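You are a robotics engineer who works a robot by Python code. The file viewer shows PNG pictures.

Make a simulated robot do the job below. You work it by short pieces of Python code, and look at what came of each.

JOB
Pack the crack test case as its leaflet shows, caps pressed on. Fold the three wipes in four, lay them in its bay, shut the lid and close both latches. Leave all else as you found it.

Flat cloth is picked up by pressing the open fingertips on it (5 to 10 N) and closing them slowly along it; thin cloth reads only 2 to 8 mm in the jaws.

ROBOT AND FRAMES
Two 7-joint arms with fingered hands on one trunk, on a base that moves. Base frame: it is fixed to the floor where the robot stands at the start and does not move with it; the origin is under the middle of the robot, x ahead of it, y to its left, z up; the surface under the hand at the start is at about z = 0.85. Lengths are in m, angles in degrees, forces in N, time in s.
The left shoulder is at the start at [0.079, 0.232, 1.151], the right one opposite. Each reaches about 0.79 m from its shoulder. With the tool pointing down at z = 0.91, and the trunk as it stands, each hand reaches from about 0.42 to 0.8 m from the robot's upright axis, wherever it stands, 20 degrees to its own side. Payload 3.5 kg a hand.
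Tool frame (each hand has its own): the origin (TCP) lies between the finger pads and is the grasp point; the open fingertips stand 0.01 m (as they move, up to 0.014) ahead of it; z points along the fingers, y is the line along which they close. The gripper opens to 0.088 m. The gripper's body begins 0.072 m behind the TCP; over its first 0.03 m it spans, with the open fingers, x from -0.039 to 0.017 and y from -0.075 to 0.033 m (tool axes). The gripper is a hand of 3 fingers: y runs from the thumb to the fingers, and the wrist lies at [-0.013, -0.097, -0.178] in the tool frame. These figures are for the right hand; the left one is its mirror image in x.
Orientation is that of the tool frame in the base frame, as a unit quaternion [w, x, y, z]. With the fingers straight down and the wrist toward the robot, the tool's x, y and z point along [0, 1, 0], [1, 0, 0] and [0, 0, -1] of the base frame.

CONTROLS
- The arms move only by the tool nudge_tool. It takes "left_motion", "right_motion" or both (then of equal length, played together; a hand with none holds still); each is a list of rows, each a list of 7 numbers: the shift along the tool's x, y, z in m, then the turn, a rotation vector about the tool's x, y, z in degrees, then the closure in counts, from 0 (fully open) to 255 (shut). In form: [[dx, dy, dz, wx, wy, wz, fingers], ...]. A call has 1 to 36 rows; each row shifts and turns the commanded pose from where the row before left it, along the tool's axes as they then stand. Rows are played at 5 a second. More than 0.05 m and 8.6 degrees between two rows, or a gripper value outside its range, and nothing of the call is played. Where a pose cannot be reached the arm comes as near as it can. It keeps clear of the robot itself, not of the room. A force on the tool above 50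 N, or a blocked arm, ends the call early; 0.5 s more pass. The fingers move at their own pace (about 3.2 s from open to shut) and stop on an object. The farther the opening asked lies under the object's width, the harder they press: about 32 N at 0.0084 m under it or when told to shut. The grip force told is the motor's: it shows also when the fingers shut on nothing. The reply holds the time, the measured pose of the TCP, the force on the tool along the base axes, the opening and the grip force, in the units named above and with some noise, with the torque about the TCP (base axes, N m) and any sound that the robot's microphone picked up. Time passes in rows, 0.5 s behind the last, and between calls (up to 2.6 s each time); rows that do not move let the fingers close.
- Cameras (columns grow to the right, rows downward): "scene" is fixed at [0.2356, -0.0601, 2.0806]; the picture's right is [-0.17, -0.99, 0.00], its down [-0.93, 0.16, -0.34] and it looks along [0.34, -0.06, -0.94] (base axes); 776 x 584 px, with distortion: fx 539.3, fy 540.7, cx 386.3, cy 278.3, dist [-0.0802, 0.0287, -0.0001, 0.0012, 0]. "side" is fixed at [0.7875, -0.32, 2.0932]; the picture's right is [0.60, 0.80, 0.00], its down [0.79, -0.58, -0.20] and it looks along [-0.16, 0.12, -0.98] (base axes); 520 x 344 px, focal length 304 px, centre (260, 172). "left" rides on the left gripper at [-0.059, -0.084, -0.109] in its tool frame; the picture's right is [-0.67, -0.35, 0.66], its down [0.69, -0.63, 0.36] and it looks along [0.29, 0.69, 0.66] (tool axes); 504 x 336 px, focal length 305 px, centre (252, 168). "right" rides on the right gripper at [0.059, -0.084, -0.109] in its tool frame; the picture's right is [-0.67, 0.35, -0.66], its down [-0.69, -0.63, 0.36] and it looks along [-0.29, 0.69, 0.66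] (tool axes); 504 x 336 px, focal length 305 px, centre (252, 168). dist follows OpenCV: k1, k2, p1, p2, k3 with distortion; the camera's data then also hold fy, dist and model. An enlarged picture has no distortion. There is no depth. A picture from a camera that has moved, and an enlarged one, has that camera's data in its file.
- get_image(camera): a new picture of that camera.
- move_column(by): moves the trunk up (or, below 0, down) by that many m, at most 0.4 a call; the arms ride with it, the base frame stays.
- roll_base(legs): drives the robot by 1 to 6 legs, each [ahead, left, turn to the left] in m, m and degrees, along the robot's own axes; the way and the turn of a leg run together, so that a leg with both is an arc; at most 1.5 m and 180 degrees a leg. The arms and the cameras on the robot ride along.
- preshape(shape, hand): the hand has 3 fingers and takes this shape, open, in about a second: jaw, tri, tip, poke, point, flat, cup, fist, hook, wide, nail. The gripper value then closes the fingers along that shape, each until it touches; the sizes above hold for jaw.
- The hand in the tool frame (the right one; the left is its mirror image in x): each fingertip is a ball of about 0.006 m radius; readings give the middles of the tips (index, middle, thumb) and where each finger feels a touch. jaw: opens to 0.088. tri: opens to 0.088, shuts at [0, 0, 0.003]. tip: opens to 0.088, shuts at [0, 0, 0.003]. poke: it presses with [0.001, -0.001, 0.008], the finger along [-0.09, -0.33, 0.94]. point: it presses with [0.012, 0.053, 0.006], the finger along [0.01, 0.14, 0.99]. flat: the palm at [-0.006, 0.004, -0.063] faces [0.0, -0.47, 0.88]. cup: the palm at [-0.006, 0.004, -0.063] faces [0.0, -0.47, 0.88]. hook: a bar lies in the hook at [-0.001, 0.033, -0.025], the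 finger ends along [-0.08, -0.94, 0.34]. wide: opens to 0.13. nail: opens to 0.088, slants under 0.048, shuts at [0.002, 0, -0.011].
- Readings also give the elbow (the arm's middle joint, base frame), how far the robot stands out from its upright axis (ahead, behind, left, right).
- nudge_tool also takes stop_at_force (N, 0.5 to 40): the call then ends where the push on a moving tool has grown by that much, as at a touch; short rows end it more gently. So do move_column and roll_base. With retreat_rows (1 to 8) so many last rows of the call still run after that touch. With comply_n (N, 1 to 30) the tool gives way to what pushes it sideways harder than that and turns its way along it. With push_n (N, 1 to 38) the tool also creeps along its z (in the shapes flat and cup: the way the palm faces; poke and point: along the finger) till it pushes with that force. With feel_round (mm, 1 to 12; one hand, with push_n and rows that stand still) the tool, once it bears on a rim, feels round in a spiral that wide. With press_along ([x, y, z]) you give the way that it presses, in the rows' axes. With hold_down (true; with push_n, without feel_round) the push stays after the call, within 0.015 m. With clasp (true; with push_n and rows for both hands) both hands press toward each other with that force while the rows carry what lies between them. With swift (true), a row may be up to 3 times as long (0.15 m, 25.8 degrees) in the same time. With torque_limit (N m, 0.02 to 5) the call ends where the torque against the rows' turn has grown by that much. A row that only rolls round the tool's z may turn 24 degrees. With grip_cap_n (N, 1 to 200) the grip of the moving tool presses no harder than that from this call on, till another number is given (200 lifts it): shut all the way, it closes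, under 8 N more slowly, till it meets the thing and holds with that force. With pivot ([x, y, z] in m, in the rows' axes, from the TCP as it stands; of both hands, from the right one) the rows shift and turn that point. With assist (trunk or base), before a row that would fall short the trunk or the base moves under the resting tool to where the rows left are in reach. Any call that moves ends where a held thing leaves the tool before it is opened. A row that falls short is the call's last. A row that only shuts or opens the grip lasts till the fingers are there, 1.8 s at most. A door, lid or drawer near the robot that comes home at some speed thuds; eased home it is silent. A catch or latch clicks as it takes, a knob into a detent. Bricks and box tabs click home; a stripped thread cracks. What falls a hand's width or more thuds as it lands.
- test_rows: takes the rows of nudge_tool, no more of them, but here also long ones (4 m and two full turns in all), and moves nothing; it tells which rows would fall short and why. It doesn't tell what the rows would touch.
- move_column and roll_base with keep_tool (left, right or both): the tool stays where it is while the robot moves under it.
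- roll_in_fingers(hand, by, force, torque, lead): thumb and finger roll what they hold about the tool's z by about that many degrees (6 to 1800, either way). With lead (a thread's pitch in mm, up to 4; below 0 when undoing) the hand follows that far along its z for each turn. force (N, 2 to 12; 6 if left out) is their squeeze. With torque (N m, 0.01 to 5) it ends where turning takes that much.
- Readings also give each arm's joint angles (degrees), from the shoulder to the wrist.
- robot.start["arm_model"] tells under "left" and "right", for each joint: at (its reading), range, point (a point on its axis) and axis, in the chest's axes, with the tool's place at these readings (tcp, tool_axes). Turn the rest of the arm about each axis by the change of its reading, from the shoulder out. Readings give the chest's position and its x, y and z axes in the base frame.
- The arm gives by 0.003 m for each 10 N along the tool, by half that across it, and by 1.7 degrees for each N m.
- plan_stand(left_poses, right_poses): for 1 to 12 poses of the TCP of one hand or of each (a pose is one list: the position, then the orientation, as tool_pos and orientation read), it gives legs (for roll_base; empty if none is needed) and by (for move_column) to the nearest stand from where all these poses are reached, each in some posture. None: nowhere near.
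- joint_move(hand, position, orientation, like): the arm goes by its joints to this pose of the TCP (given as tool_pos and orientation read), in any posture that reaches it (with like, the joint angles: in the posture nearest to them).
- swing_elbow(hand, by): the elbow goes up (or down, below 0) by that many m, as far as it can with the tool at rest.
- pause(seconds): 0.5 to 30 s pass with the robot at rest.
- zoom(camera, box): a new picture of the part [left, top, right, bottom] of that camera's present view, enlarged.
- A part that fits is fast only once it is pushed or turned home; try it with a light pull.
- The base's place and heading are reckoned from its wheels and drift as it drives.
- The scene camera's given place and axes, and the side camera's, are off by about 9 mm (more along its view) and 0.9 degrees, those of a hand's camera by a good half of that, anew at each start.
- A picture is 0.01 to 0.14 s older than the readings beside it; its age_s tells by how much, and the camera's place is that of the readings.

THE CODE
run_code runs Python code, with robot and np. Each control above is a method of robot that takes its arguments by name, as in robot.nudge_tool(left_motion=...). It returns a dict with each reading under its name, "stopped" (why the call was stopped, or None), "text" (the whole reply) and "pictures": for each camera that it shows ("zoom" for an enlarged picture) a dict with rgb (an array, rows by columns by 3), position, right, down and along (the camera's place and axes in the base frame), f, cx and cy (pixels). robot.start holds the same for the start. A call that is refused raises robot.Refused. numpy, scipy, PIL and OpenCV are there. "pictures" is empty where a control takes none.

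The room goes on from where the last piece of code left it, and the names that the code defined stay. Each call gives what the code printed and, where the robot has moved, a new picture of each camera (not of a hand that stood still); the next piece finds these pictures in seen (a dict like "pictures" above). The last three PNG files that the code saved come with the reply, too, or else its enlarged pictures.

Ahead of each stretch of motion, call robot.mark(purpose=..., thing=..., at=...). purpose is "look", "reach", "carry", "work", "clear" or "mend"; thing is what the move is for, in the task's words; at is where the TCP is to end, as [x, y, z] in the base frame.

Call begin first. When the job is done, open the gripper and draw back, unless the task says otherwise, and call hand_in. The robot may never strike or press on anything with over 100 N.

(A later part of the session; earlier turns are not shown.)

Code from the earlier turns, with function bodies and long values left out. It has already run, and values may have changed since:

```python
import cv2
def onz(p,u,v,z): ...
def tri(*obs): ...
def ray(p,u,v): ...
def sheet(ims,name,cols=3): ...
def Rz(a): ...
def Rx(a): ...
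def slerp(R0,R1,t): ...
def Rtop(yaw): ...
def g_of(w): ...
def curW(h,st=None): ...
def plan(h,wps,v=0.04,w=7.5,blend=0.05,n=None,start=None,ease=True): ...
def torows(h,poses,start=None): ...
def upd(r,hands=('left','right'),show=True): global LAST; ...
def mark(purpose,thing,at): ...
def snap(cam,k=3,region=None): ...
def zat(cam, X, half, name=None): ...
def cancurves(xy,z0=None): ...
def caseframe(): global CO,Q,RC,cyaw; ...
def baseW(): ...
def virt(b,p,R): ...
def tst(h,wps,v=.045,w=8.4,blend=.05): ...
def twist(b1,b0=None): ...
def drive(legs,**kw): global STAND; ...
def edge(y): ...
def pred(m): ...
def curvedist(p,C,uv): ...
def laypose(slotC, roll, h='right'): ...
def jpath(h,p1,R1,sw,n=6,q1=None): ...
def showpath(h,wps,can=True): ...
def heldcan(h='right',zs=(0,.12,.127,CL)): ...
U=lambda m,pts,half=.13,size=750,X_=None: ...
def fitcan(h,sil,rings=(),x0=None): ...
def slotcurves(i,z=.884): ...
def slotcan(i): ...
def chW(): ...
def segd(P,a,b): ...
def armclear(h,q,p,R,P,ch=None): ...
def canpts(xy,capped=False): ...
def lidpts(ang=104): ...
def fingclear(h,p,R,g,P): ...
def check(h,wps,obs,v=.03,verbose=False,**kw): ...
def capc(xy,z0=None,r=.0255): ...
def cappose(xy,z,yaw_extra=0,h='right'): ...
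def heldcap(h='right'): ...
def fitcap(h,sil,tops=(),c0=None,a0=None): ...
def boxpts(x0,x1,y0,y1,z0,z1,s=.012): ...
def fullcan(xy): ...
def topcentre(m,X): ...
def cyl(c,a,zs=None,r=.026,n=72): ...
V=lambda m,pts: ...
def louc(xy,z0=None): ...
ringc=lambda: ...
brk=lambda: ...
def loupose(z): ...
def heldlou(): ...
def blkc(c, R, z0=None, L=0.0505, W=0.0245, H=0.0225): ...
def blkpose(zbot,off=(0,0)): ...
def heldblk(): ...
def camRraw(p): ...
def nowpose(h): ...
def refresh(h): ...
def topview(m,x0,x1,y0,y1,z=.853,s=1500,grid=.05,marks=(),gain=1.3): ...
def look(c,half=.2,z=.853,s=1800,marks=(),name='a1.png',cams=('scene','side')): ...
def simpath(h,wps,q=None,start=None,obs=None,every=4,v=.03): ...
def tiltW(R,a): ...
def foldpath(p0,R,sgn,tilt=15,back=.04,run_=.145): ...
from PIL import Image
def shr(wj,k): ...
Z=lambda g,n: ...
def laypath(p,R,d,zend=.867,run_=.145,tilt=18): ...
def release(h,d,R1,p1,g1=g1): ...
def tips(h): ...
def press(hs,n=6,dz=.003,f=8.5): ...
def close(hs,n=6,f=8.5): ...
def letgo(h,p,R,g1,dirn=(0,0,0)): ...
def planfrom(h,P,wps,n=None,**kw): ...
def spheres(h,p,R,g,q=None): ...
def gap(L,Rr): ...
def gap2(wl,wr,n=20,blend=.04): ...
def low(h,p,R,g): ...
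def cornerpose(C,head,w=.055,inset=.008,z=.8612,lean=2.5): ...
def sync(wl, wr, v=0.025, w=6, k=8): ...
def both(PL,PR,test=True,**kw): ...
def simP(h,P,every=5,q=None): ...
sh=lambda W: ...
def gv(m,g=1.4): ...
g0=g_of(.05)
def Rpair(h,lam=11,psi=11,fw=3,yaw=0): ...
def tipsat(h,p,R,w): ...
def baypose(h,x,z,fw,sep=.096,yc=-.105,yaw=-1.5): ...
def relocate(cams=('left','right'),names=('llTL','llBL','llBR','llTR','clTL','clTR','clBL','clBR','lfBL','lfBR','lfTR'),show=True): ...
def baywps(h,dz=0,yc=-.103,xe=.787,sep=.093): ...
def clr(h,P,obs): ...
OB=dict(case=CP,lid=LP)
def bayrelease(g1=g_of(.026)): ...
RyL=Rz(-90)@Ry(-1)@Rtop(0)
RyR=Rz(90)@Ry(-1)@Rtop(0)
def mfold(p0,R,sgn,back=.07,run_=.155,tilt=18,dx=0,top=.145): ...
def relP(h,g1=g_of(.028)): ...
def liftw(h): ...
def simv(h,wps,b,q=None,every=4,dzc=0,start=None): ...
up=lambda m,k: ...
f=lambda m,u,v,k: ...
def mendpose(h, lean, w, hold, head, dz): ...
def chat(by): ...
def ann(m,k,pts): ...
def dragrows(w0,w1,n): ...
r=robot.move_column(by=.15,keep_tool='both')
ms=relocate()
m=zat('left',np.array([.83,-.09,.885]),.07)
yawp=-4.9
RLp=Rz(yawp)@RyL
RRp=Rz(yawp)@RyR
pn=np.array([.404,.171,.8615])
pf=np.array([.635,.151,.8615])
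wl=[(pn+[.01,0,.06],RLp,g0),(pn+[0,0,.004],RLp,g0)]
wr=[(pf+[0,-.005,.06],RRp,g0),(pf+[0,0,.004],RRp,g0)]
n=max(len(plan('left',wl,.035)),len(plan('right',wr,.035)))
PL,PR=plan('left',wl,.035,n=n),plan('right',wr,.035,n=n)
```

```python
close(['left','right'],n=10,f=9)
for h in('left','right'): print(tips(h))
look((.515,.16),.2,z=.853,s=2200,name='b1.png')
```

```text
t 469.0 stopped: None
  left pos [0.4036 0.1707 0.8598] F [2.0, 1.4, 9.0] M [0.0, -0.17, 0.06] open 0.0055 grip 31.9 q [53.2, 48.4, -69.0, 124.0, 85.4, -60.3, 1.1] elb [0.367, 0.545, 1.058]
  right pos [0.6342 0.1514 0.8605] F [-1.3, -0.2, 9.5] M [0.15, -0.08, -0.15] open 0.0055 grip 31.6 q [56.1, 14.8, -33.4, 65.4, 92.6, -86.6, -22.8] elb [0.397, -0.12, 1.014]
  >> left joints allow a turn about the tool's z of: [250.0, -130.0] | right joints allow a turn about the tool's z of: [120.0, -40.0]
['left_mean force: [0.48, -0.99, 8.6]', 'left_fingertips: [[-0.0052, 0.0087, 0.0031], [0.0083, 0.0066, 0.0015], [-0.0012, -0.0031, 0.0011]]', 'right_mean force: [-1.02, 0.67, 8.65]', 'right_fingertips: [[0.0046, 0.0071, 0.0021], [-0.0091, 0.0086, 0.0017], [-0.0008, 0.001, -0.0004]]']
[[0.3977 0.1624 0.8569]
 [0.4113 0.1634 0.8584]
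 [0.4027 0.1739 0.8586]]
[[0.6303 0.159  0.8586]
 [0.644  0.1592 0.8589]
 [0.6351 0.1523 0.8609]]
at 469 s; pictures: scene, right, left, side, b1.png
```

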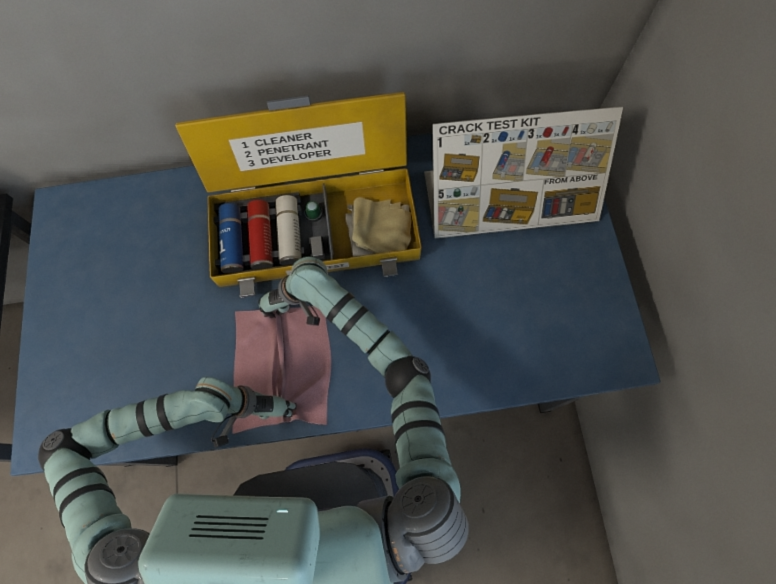

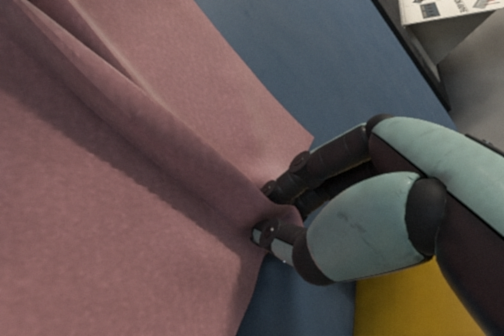

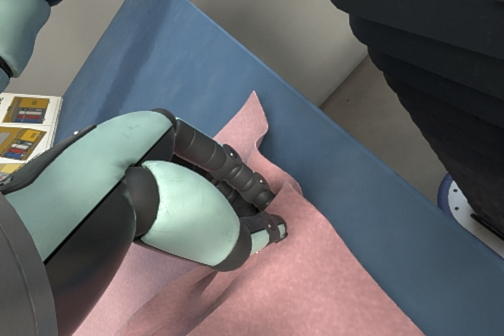

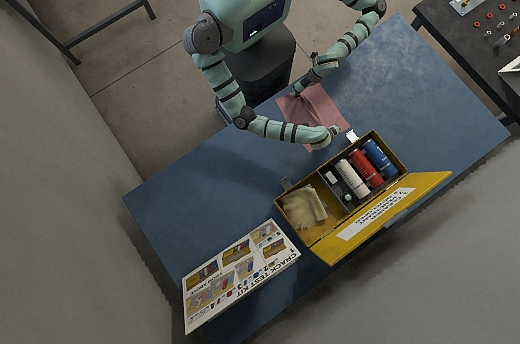

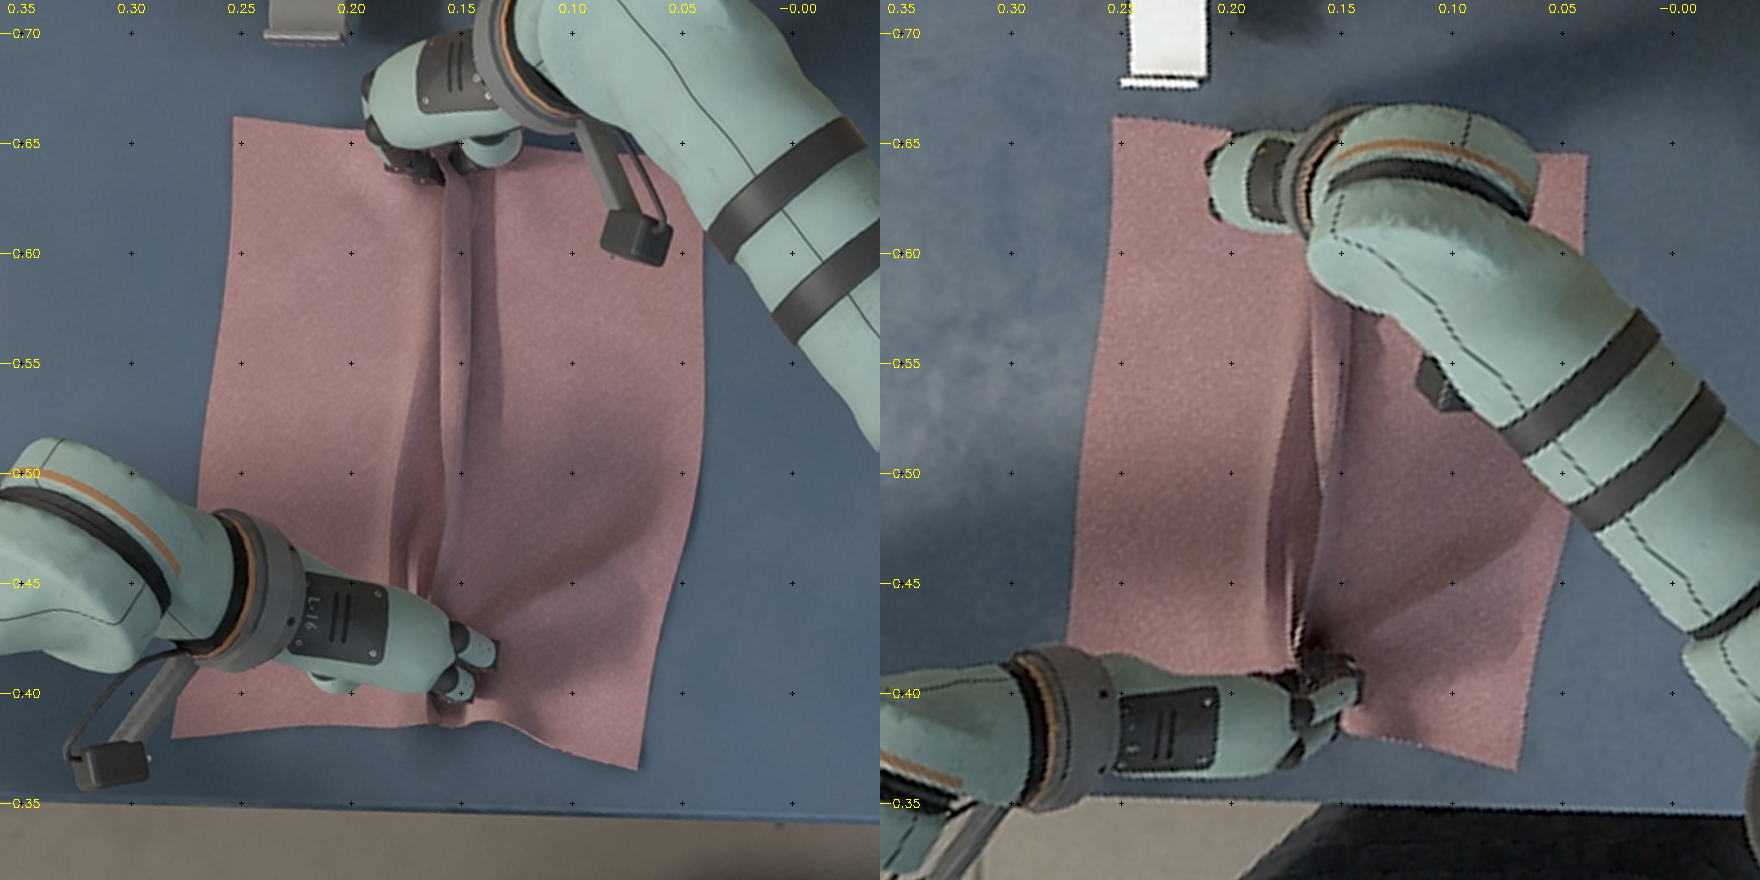

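```python
pl,_=curW('left');pr,_=curW('right');sep=np.linalg.norm(pr-pl);print(sep)
c=np.array([.514,.161,.8615]);e=Rz(-1.5)@[1,0,0]
RL1=Rz(-1.5)@RyL;RR1=Rz(-1.5)@RyR
ul,dl=mfold(c-e*(sep+.001)/2,RL1,-1);ur,dr=mfold(c+e*(sep+.001)/2,RR1,-1)
ul[0]=((ul[0][0]+pl+[0,.014,.045])/2,slerp(RLp,RL1,.5));ur[0]=((ur[0][0]+pr+[0,.014,.045])/2,slerp(RRp,RR1,.5))
PL,PR=sync(ul+dl,ur+dr,v=.02)
print(len(PL),clr('right',PR,OB),min(gap(a_,b_) for a_,b_ in zip(PL,PR)));simP('left',PL,4);simP('right',PR,4)
print(robot.test_rows(left_motion=torows('left',PL),right_motion=torows('right',PR))['text'][:200])
PL,PR=sync(ul,ur,v=.018)
mark('work','pink wipe',dr[-1][0])
both(PL,PR)
ms=[zat('scene',np.array([.515,.22,.93]),.2),zat('side',np.array([.515,.22,.93]),.2),snap('left',2),snap('right',2)]
sheet([cv2.resize(gv(m,1.2),(900,640)) for m in ms],'b1.png',2)
```

```text
0.2313781968984978
20 {'case': (0.017, 'f', 0), 'lid': (0.267, 'wrist', 19)} (0.142, 'palm', 'cam')
l 3 [0.401 0.187 0.915] [ 58.  54. -66. 131.  92. -63.   7.] e0.000 elb [0.37 0.57 1.1 ]
l 7 [0.398 0.222 0.984] [ 64.  66. -59. 137. 106. -64.   7.] e0.000 elb [0.35 0.6  1.16]
l 11 [0.398 0.189 0.977] [ 75.  55. -67. 134. 103. -73.  23.] e0.000 elb [0.4  0.55 1.16]
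l 15 [0.398 0.128 0.925] [ 78.  37. -76. 123.  95. -78.  32.] e0.000 elb [0.44 0.46 1.13]
l 19 [0.398 0.079 0.892] [ 78.  25. -80. 112.  92. -79.  34.] e0.000 elb [0.45 0.4  1.11]
r 3 [0.632 0.175 0.915] [ 62.  14. -34.  67.  97. -92. -17.] e0.000 elb [ 0.42 -0.1   1.04]
r 7 [0.631 0.215 0.984] [ 71.  12. -34.  64. 101. -96.  -9.] e0.000 elb [ 0.44 -0.07  1.08]
r 11 [0.63  0.183 0.977] [ 63.  16. -29.  71. 104. -93. -16.] e0.000 elb [ 0.42 -0.11  1.05]
r 15 [0.63  0.122 0.925] [ 52.  20. -23.  73. 108. -92. -29.] e0.000 elb [ 0.39 -0.15  1.01]
r 19 [0.63  0.073 0.892] [ 46.  23. -19.  70. 112. -93. -38.] e0.000 elb [ 0.37 -0.17  0.99]
every row is in reach
left fingertips at the last pose, as now bent (base frame): [[0.389, 0.067, 0.882], [0.402, 0.068, 0.883], [0.393, 0.077, 0.887]]
right fingertips at the last pose, as now bent (
t 472.1 stopped: None
  left pos [0.3984 0.2348 1.0033] F [3.4, -0.4, -0.8] M [-0.03, 0.06, -0.3] open 0.0 grip 32.4 q [66.5, 70.6, -57.5, 139.6, 111.3, -63.4, 6.1] elb [0.347, 0.608, 1.177]
  right pos [0.6297 0.2287 1.0033] F [-3.4, -0.7, 0.2] M [0.22, -0.07, -0.04] open 0.0039 grip 32.4 q [74.3, 11.0, -34.5, 64.3, 102.2, -96.8, -6.8] elb [0.439, -0.073, 1.096]
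  >> left joints allow a turn about the tool's z of: [100.0, -10.0] | right joints allow a turn about the tool's z of: [140.0, -30.0]
at 473 s; pictures: scene, right, left, side, b1.png
```

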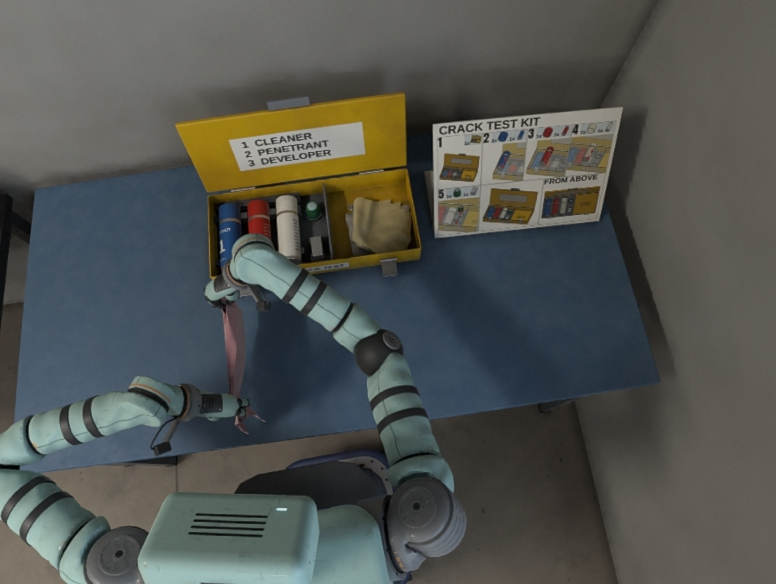

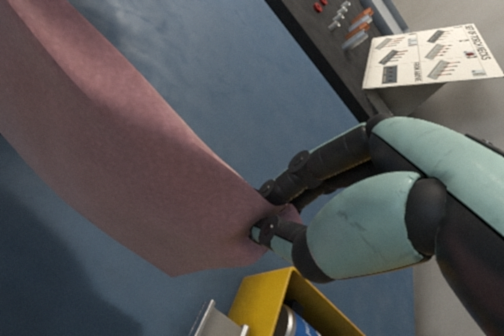

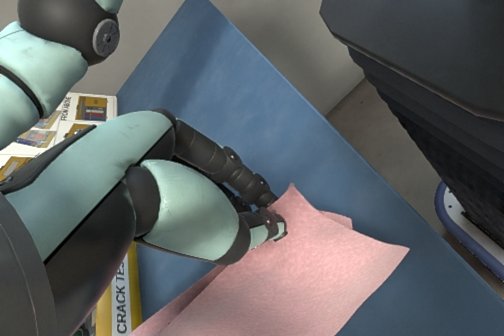

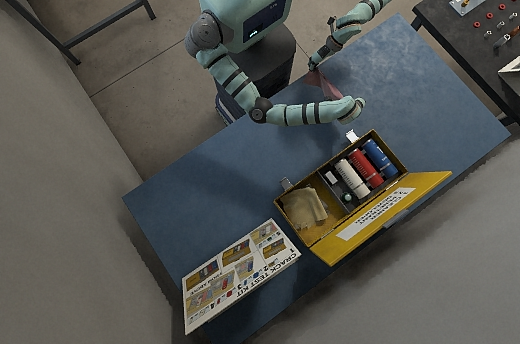

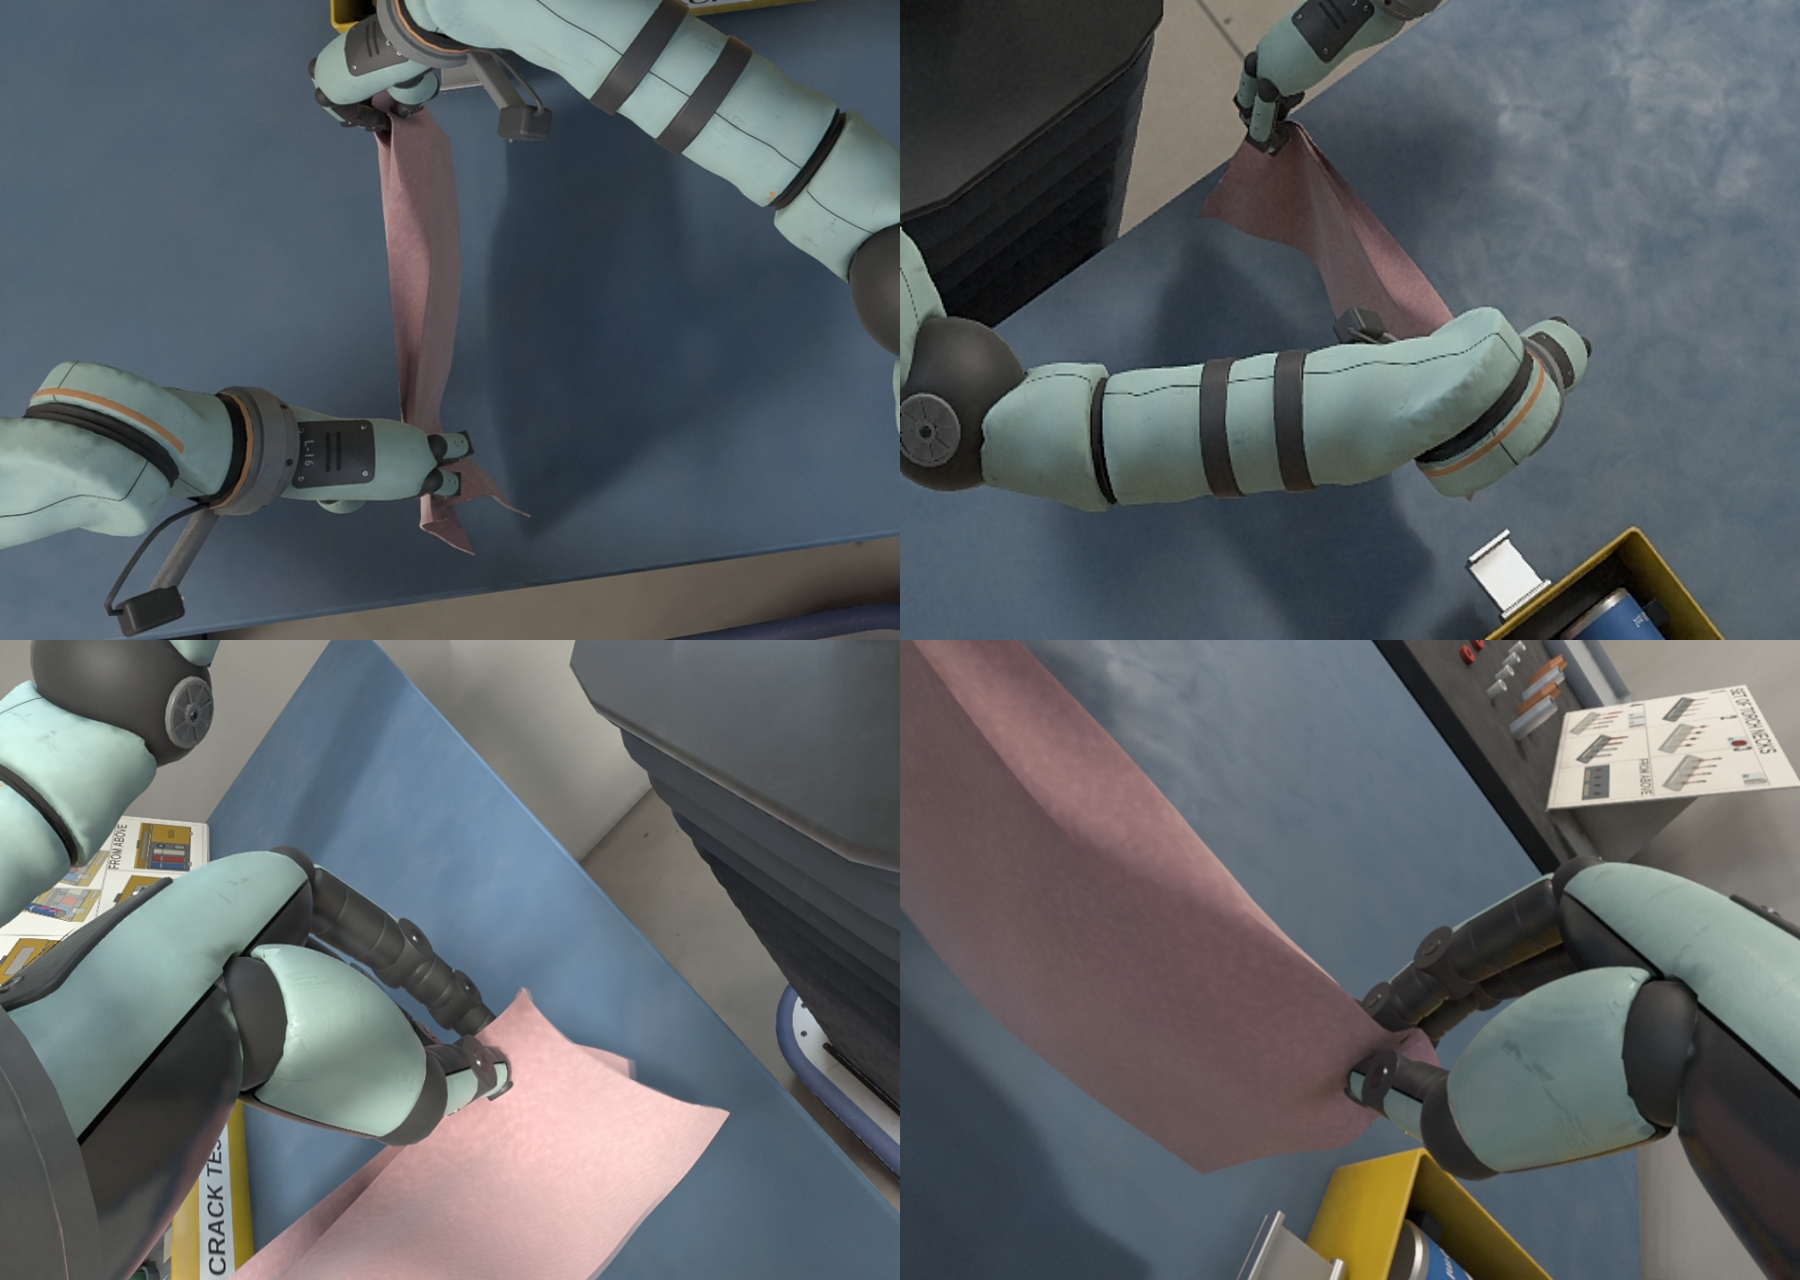

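```python
g_=lambda m,u,v:(m,u*m['rgb'].shape[1]/900,v*m['rgb'].shape[0]/640)
print(tri(g_(ms[0],474,554),g_(ms[2],729,472)))
print(tri(g_(ms[0],529,517),g_(ms[2],630,420),g_(ms[1],301,216)))
o,d=ray(*g_(ms[3],305,532));print([np.round(o+d*(z-o[2])/d[2],3) for z in(.86,.87,.88)])
print(dl,dr)
```

```text
(array([0.3692, 0.2373, 0.8736]), [0.0021403039537904733, 0.002140303953790427])
(array([0.3854, 0.2003, 0.8891]), [0.0022165911032626774, 0.001881369421559459, 0.0016983598590548782])
[array([0.657, 0.242, 0.86 ]), array([0.653, 0.238, 0.87 ]), array([0.649, 0.234, 0.88 ])]
[(array([0.3979, 0.206 , 0.9905]), array([[ 0.9997, -0.0262, -0.0005],
       [-0.026 , -0.9942,  0.1045],
       [-0.0032, -0.1045, -0.9945]])), (array([0.3979, 0.099 , 0.9015]), array([[ 0.9997, -0.0262, -0.0005],
       [-0.0249, -0.956 ,  0.2924],
       [-0.0081, -0.2923, -0.9563]])), (array([0.3979, 0.079 , 0.8915]), array([[ 0.9997, -0.0262, -0.0005],
       [-0.0249, -0.956 ,  0.2924],
       [-0.0081, -0.2923, -0.9563]]))] [(array([0.6301, 0.2   , 0.9905]), array([[-0.9997,  0.0262,  0.0005],
       [ 0.026 ,  0.9899,  0.1392],
       [ 0.0032,  0.1391, -0.9903]])), (array([0.6301, 0.093 , 0.9015]), array([[-0.9997,  0.0262,  0.0005],
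       [ 0.0249,  0.9452,  0.3256],
       [ 0.0081,  0.3255, -0.9455]])), (array([0.6301, 0.073 , 0.8915]), array([[-0.9997,  0.0262,  0.0005],
       [ 0.0249,  0.9452,  0.3256],
       [ 0.0081,  0.3255, -0.9455]]))]
at 473 s; pictures: none, as the robot has not moved
```

```python
def lay(h,R):
    s=-1 if h=='left' else 1
    T=lambda a:Rx(a)@R
    c_=lambda y,z:np.array([.514,y,z])+s*e*(sep-.001)/2
    return [(c_(.21,.984),T(6)),(c_(.145,.952),T(12)),(c_(.078,.903),T(18)),(c_(.058,.890),T(18))]
PL,PR=sync(lay('left',RL1),lay('right',RR1),v=.016)
print(len(PL),clr('right',PR,OB),min(gap(a_,b_) for a_,b_ in zip(PL,PR)));simP('left',PL,40);simP('right',PR,40)
mark('work','pink wipe',PR[-1][0])
both(PL,PR)
look((.515,.12),.2,z=.853,s=2200,name='b1.png')
```

```text
16 {'case': (0.067, 'f', 5), 'lid': (0.267, 'wrist', 15)} (0.141, 'palm', 'cam')
l 15 [0.399 0.061 0.89 ] [ 80.  21. -80. 109.  92. -79.  35.] e0.000 elb [0.45 0.38 1.12]
r 15 [0.629 0.055 0.89 ] [ 45.  25. -18.  71. 114. -94. -38.] e0.000 elb [ 0.37 -0.18  0.99]
t 476.5 stopped: None
  left pos [0.3985 0.0589 0.8903] F [3.8, 1.4, 0.9] M [-0.2, 0.03, 0.19] open 0.0 grip 32.0 q [79.8, 21.4, -80.3, 109.5, 91.8, -79.0, 35.5] elb [0.451, 0.378, 1.117]
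  right pos [0.6297 0.0536 0.8903] F [-3.6, 1.1, 1.9] M [-0.25, -0.09, 0.11] open 0.0036 grip 32.0 q [45.2, 25.7, -19.2, 73.1, 114.4, -93.0, -37.4] elb [0.36, -0.194, 0.991]
  >> left joints allow a turn about the tool's z of: [100.0, -90.0] | right joints allow a turn about the tool's z of: [120.0, -190.0]
at 477 s; pictures: scene, right, left, side, b1.png
```

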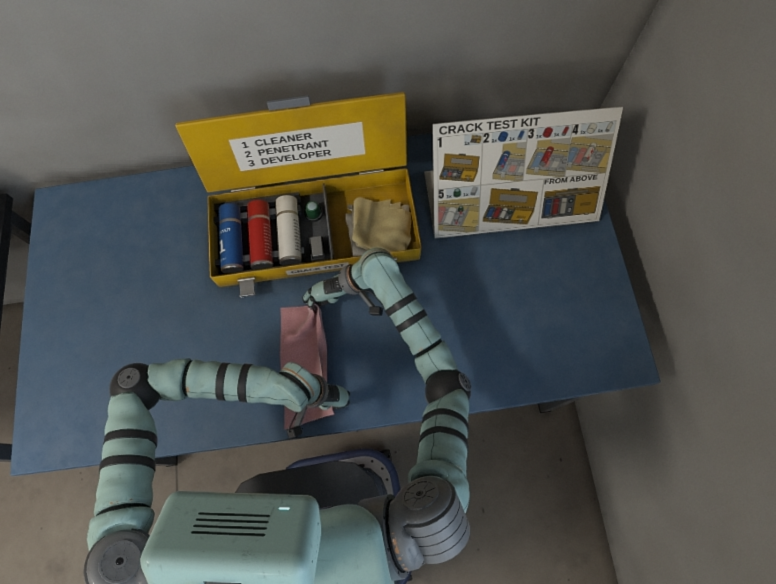

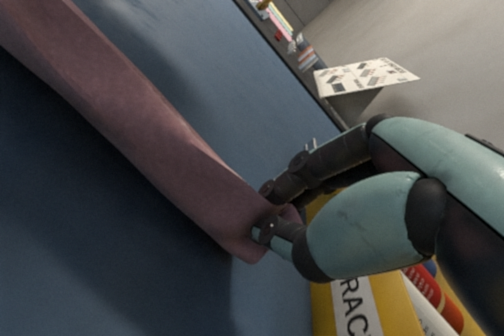

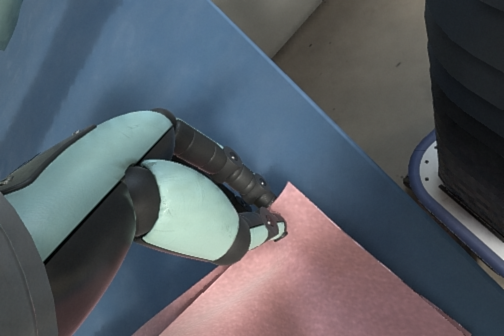

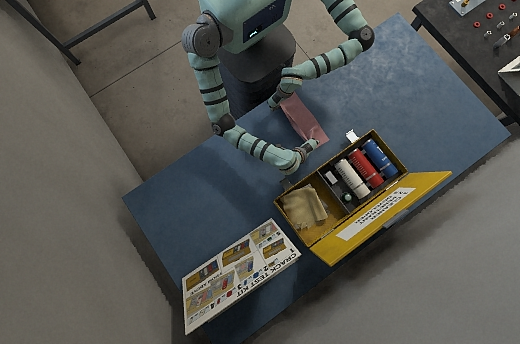

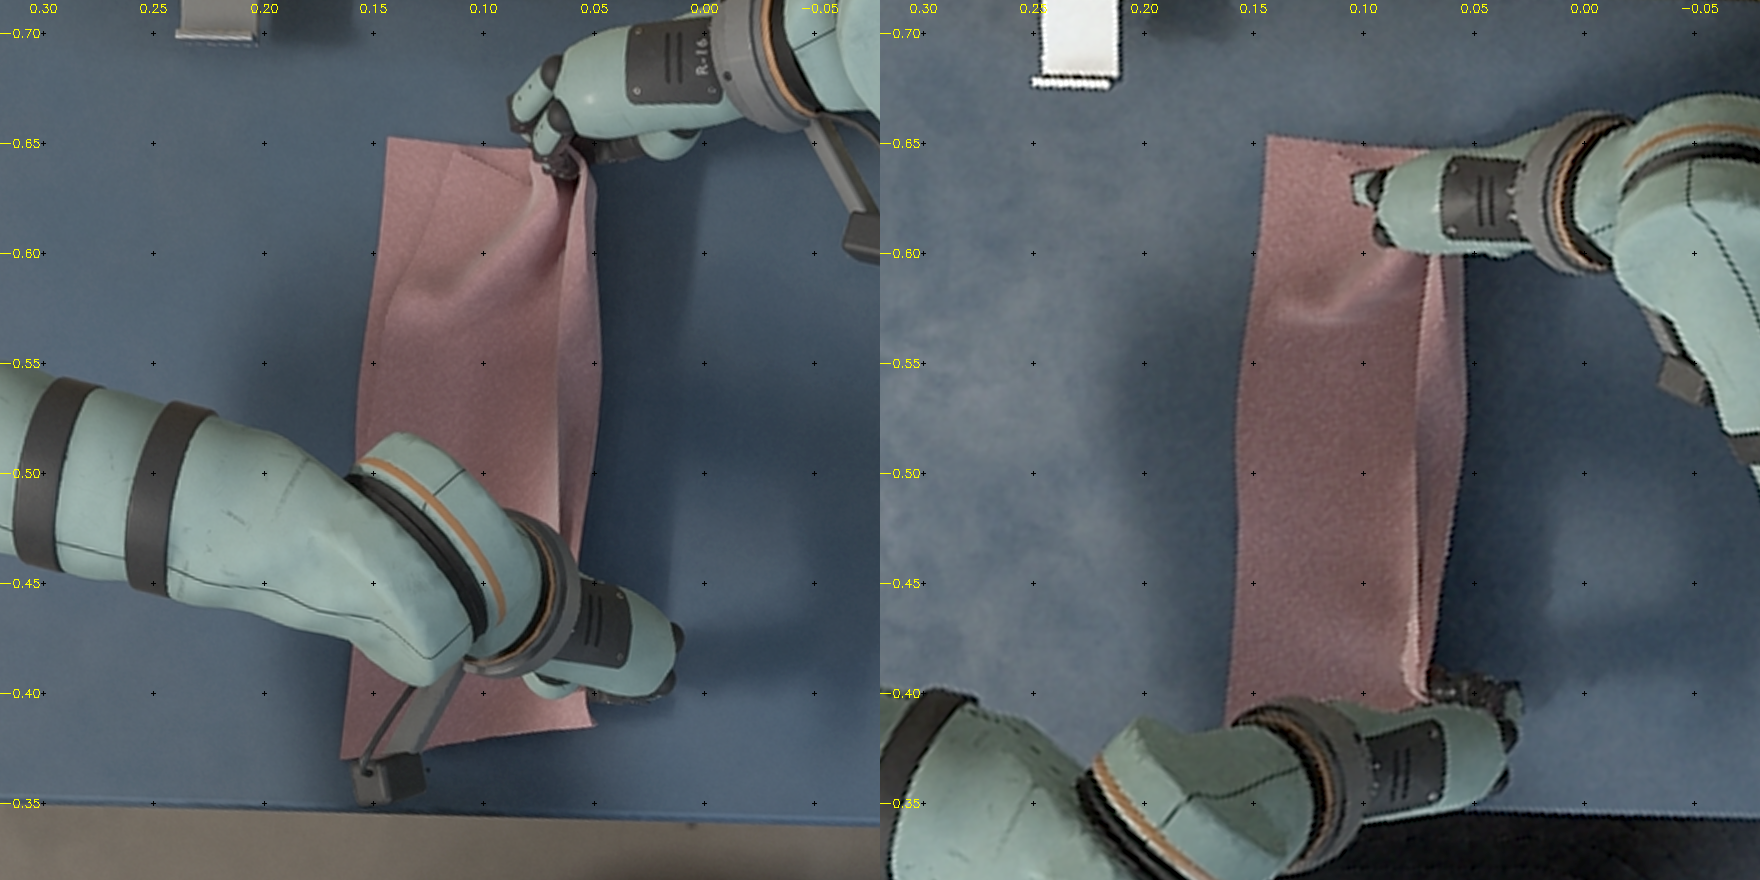

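```python
out=[]
for h,s,end in(('left',1,([.47,.21,.98],Rtop(-40))),('right',-1,([.54,-.01,.98],Rtop(40)))):
    P=[(p+[s*.0015,0,.002],R,g) for p,R,g in relP(h)];p,R=P[-1][:2]
    out.append(planfrom(h,P,[(p+[0,0,.04],R),(end[0],end[1],g0)],n=10,blend=.04))
PL,PR=out
print(min(gap(a_,b_) for a_,b_ in zip(PL,PR)));simP('left',PL,40);simP('right',PR,40)
mark('clear','pink wipe',PR[-1][0])
both(PL,PR)
look((.515,.11),.2,z=.853,s=2200,name='b1.png')
```

```text
(0.106, 'f', 'f')
l 17 [0.47 0.21 0.98] [ 74.  60. -70. 138.  74. -79.  82.] e0.000 elb [0.39 0.57 1.17]
r 17 [ 0.54 -0.01  0.98] [ 41.  52. -27. 125.  87. -96.  50.] e0.000 elb [ 0.33 -0.3   1.05]
t 481.0 stopped: None
  left pos [0.4703 0.2106 0.9782] F [-0.9, -1.6, 2.1] M [0.42, -0.19, -0.1] open 0.0486 grip 0.0 q [73.3, 60.5, -69.0, 138.6, 73.0, -78.9, 82.3] elb [0.389, 0.566, 1.17]
  right pos [ 0.5406 -0.0116  0.9796] F [0.0, 0.1, 2.5] M [-0.02, 0.01, -0.02] open 0.0489 grip 0.1 q [40.3, 50.6, -25.8, 125.7, 86.8, -97.9, 50.3] elb [0.318, -0.306, 1.041]
  >> left joints allow a turn about the tool's z of: [140.0, -50.0] | right joints allow a turn about the tool's z of: [70.0, -120.0]
at 481 s; pictures: scene, right, left, side, b1.png
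```

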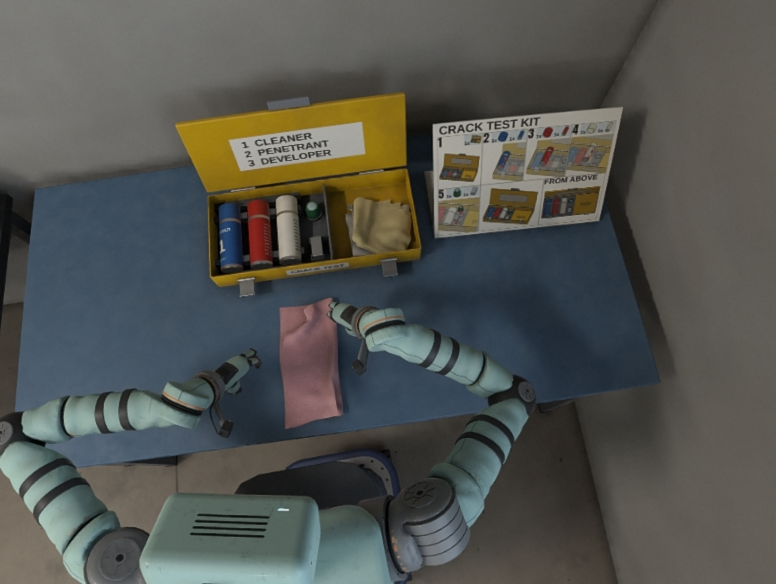

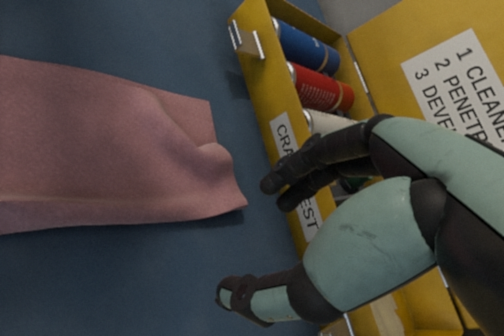

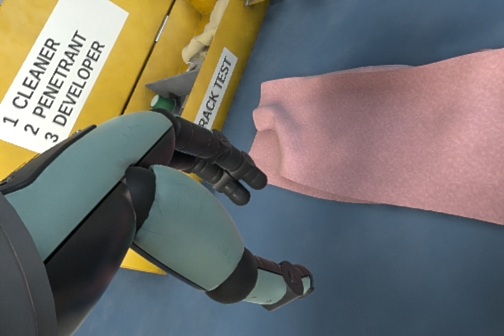

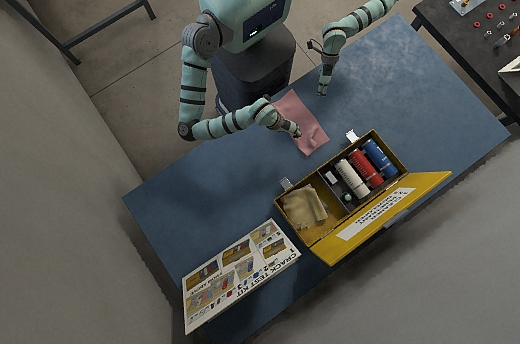

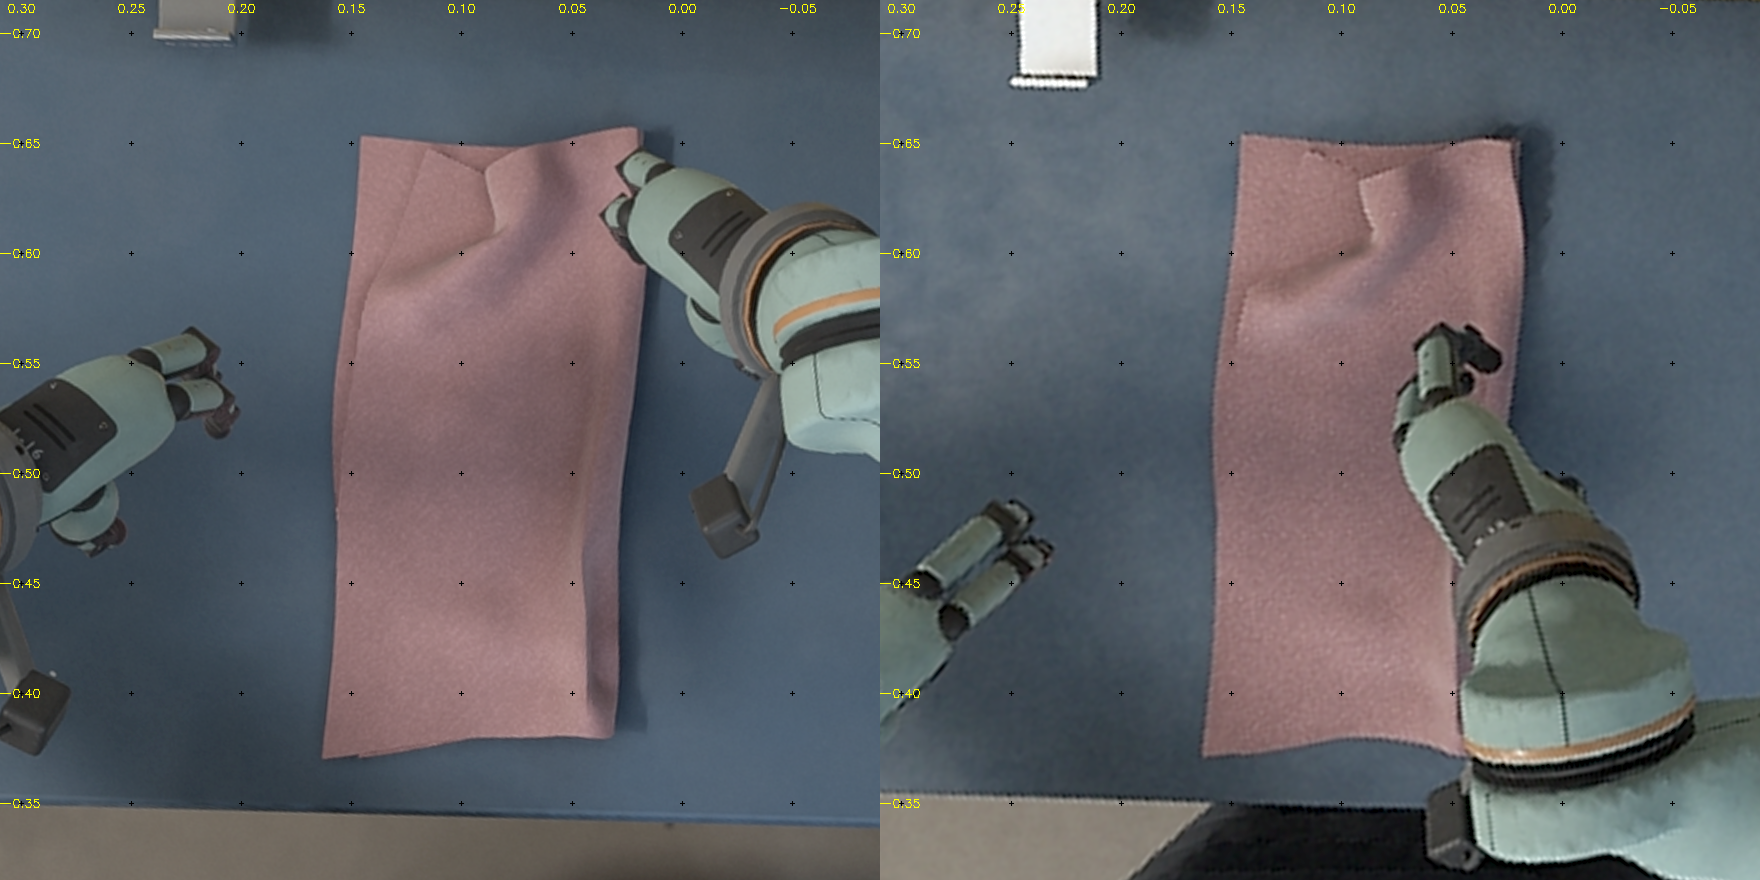

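```python
W_=.055;gw=g_of(W_)
for (ll,pl_),(lr,pr_),yl,yr in(((12,12),(12,12),.134,.044),((8,9),(16,16),.131,.046),((7,8),(18,16),.131,.046),((7,8),(16,20),.131,.047),((5,8),(19,18),.131,.047)):
    A=(np.array([.5135,yl,.8645]),Rpair('left',ll,pl_,.3,-2.5));B=(np.array([.51,yr,.8645]),Rpair('right',lr,pr_,.3,-2.5))
    print(ll,pl_,lr,pr_,gap((*A,gw),(*B,gw)),np.round(tipsat('left',*A,W_),4).tolist(),np.round(tipsat('right',*B,W_),4).tolist())
for c_,m_ in(('left',snap('left',2)),('right',snap('right',2))): Image.fromarray(np.ascontiguousarray(gv(m_,1.2))).save('b1.png' if c_=='left' else 'b2.png')
```

```text
12 12 12 12 (0.013, 'cam', 'cam') [[0.5447, 0.1204, 0.8642], [0.5482, 0.1337, 0.8614], [0.4811, 0.1416, 0.8599]] [[0.5422, 0.0548, 0.8642], [0.5446, 0.0413, 0.8614], [0.477, 0.0392, 0.8599]]
8 9 16 16 (0.01, 'cam', 'cam') [[0.5453, 0.1191, 0.8631], [0.5481, 0.1327, 0.8612], [0.4807, 0.1372, 0.8606]] [[0.5414, 0.059, 0.8656], [0.5447, 0.0459, 0.862], [0.4775, 0.0394, 0.8589]]
7 8 18 16 (0.011, 'cam', 'cam') [[0.5455, 0.1197, 0.8629], [0.5481, 0.1333, 0.8612], [0.4806, 0.1367, 0.8608]] [[0.5414, 0.0589, 0.8661], [0.5447, 0.046, 0.862], [0.4775, 0.0396, 0.8586]]
7 8 16 20 (0.013, 'cam', 'cam') [[0.5455, 0.1197, 0.8629], [0.5481, 0.1333, 0.8612], [0.4806, 0.1367, 0.8608]] [[0.5404, 0.062, 0.8662], [0.5447, 0.0492, 0.8626], [0.4781, 0.0382, 0.8583]]
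5 8 19 18 (0.011, 'cam', 'cam') [[0.5455, 0.1198, 0.8625], [0.5481, 0.1335, 0.8613], [0.4806, 0.1368, 0.8609]] [[0.5409, 0.0609, 0.8667], [0.5447, 0.0482, 0.8624], [0.4778, 0.0396, 0.8581]]
at 481 s; pictures: b1.png, b2.png
```

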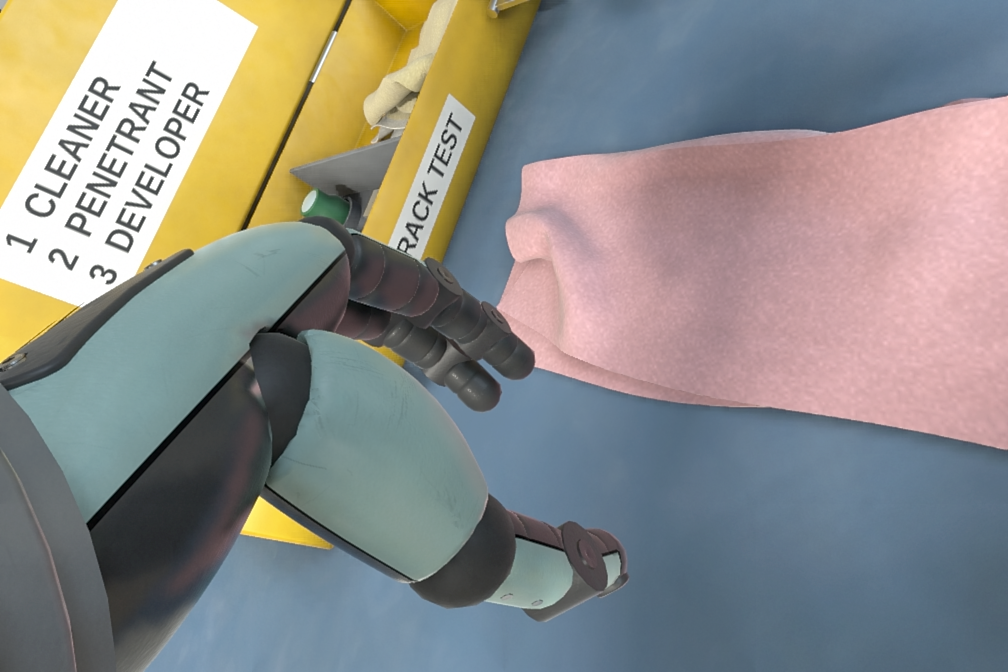

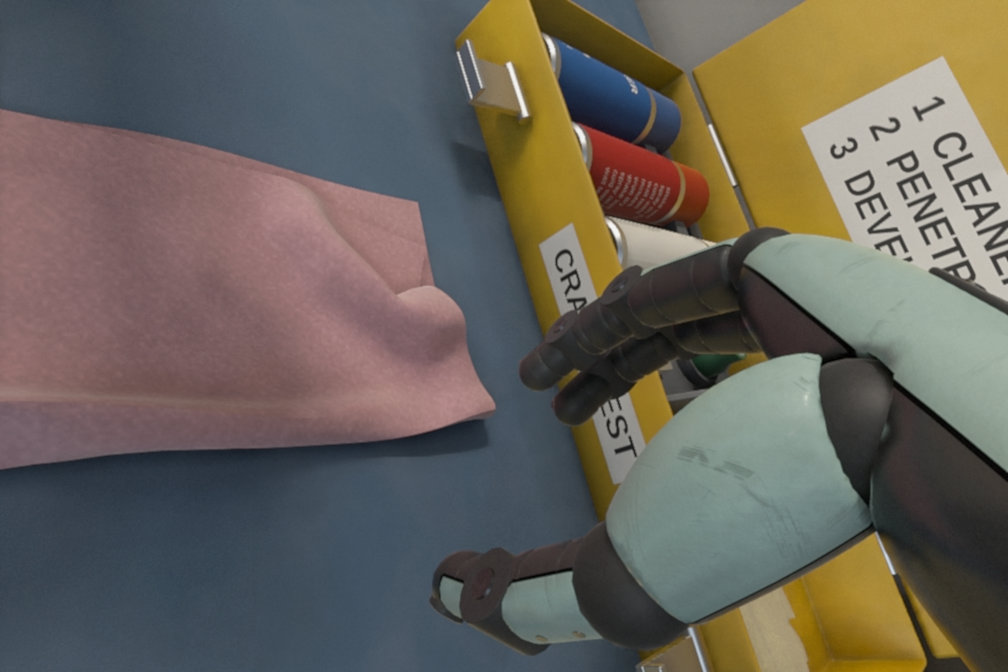

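```python
A=(np.array([.506,.135,.8645]),Rpair('left',8,9,1.2,0));B=(np.array([.510,.0495,.8645]),Rpair('right',16,16,-1.3,0))
print(gap((*A,gw),(*B,gw)),tipsat('left',*A,W_),tipsat('right',*B,W_))
wl=[(A[0]+[0,.01,.055],A[1],gw),(A[0]+[0,0,.004],A[1],gw)];wr=[(B[0]+[0,-.01,.055],B[1],gw),(B[0]+[0,0,.004],B[1],gw)]
n=max(len(plan('left',wl,.03)),len(plan('right',wr,.03)))
PL,PR=plan('left',wl,.03,n=n),plan('right',wr,.03,n=n)
print(n,min(gap(a_,b_) for a_,b_ in zip(PL,PR)));simP('left',PL,40);simP('right',PR,40)
print(robot.test_rows(left_motion=torows('left',PL),right_motion=torows('right',PR))['text'][:300])
```

```text
(0.011, 'cam', 'cam') [[0.5383 0.1245 0.8636]
 [0.5406 0.1382 0.8617]
 [0.473  0.1398 0.8601]] [[0.5408 0.0638 0.8648]
 [0.5446 0.0509 0.861 ]
 [0.4777 0.0415 0.8598]]
8 (0.011, 'cam', 'cam')
l 7 [0.506 0.135 0.868] [ 64.  35. -79. 119.  51. -96. 123.] e0.000 elb [0.41 0.47 1.07]
r 7 [0.51  0.05  0.868] [ 22.  35. -33. 125.  51. -85.  70.] e0.000 elb [ 0.25 -0.25  0.94]
every row is in reach
left fingertips at the last pose, as now bent (base frame): [[0.533, 0.119, 0.867], [0.535, 0.133, 0.866], [0.472, 0.135, 0.865]]
right fingertips at the last pose, as now bent (base frame): [[0.534, 0.058, 0.868], [0.538, 0.044, 0.864], [0.474, 0.037, 0.865]]
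at 481 s; pictures: scene, side
```

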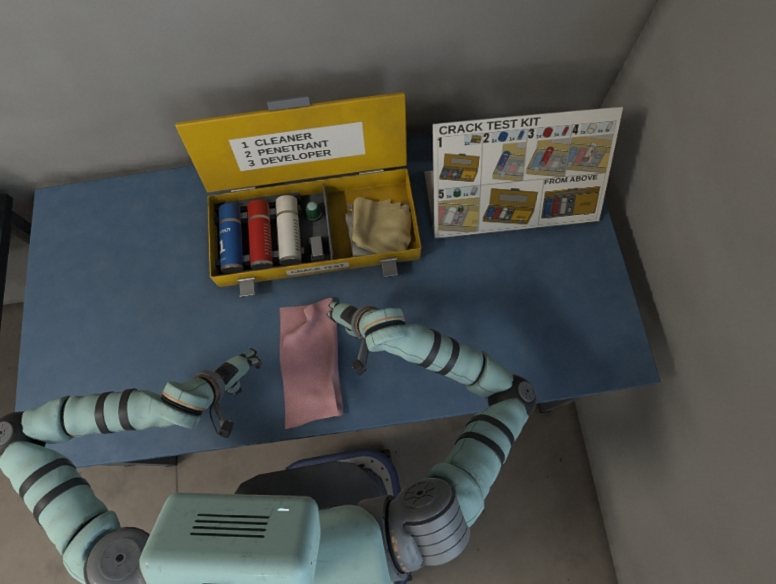

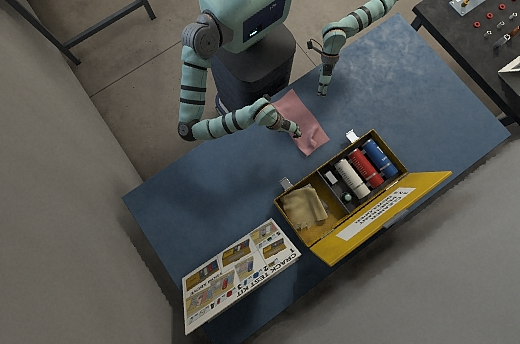

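```python
B=(B[0],Rpair('right',16,16,-.7,0))
wr=[(B[0]+[0,-.01,.055],B[1],gw),(B[0]+[0,0,.004],B[1],gw)]
PL,PR=plan('left',wl,.03,n=9),plan('right',wr,.03,n=9)
mark('reach','pink wipe',B[0])
both(PL,PR)
mark('work','pink wipe',B[0])
press(['left','right'],n=8,dz=.003,f=9)
for h in('left','right'): print(tips(h))
look((.515,.10),.17,z=.853,s=2600,name='b1.png')
```

```text
t 483.2 stopped: None
  left pos [0.5053 0.1347 0.8683] F [0.3, 0.3, 1.6] M [0.03, 0.11, -0.03] open 0.0549 grip 0.2 q [63.7, 34.5, -78.3, 119.3, 51.4, -97.3, 123.2] elb [0.414, 0.468, 1.063]
  right pos [0.5087 0.0504 0.8685] F [-0.6, 1.7, 2.0] M [-0.3, -0.11, -0.27] open 0.0528 grip 0.1 q [21.5, 34.9, -33.5, 125.8, 50.4, -85.7, 69.7] elb [0.245, -0.255, 0.943]
  >> left joints allow a turn about the tool's z of: [70.0, -40.0] | right joints allow a turn about the tool's z of: [60.0, -290.0]
t 485.3 stopped: None
  left pos [0.5051 0.1337 0.8624] F [-0.3, 2.0, 8.3] M [0.07, 0.3, -0.12] open 0.0543 grip 0.1 q [63.2, 34.1, -78.6, 118.3, 50.5, -96.1, 122.4] elb [0.412, 0.467, 1.06]
  right pos [0.5088 0.0518 0.8642] F [-2.0, -0.5, 10.0] M [-0.29, 0.15, -0.04] open 0.0541 grip 9.5 q [21.6, 34.6, -33.9, 124.9, 50.2, -85.3, 69.3] elb [0.246, -0.254, 0.942]
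  >> left joints allow a turn about the tool's z of: [180.0, -40.0] | right joints allow a turn about the tool's z of: [60.0, -290.0]
['left_mean force: [-0.47, 1.21, 6.45]', 'right_mean force: [-0.35, -0.09, 7.63]']
[[0.536  0.1231 0.8605]
 [0.5389 0.1364 0.8592]
 [0.4709 0.1386 0.8602]]
[[0.5369 0.0662 0.864 ]
 [0.5406 0.052  0.8597]
 [0.4768 0.0441 0.8596]]
at 485 s; pictures: scene, right, left, side, b1.png
```

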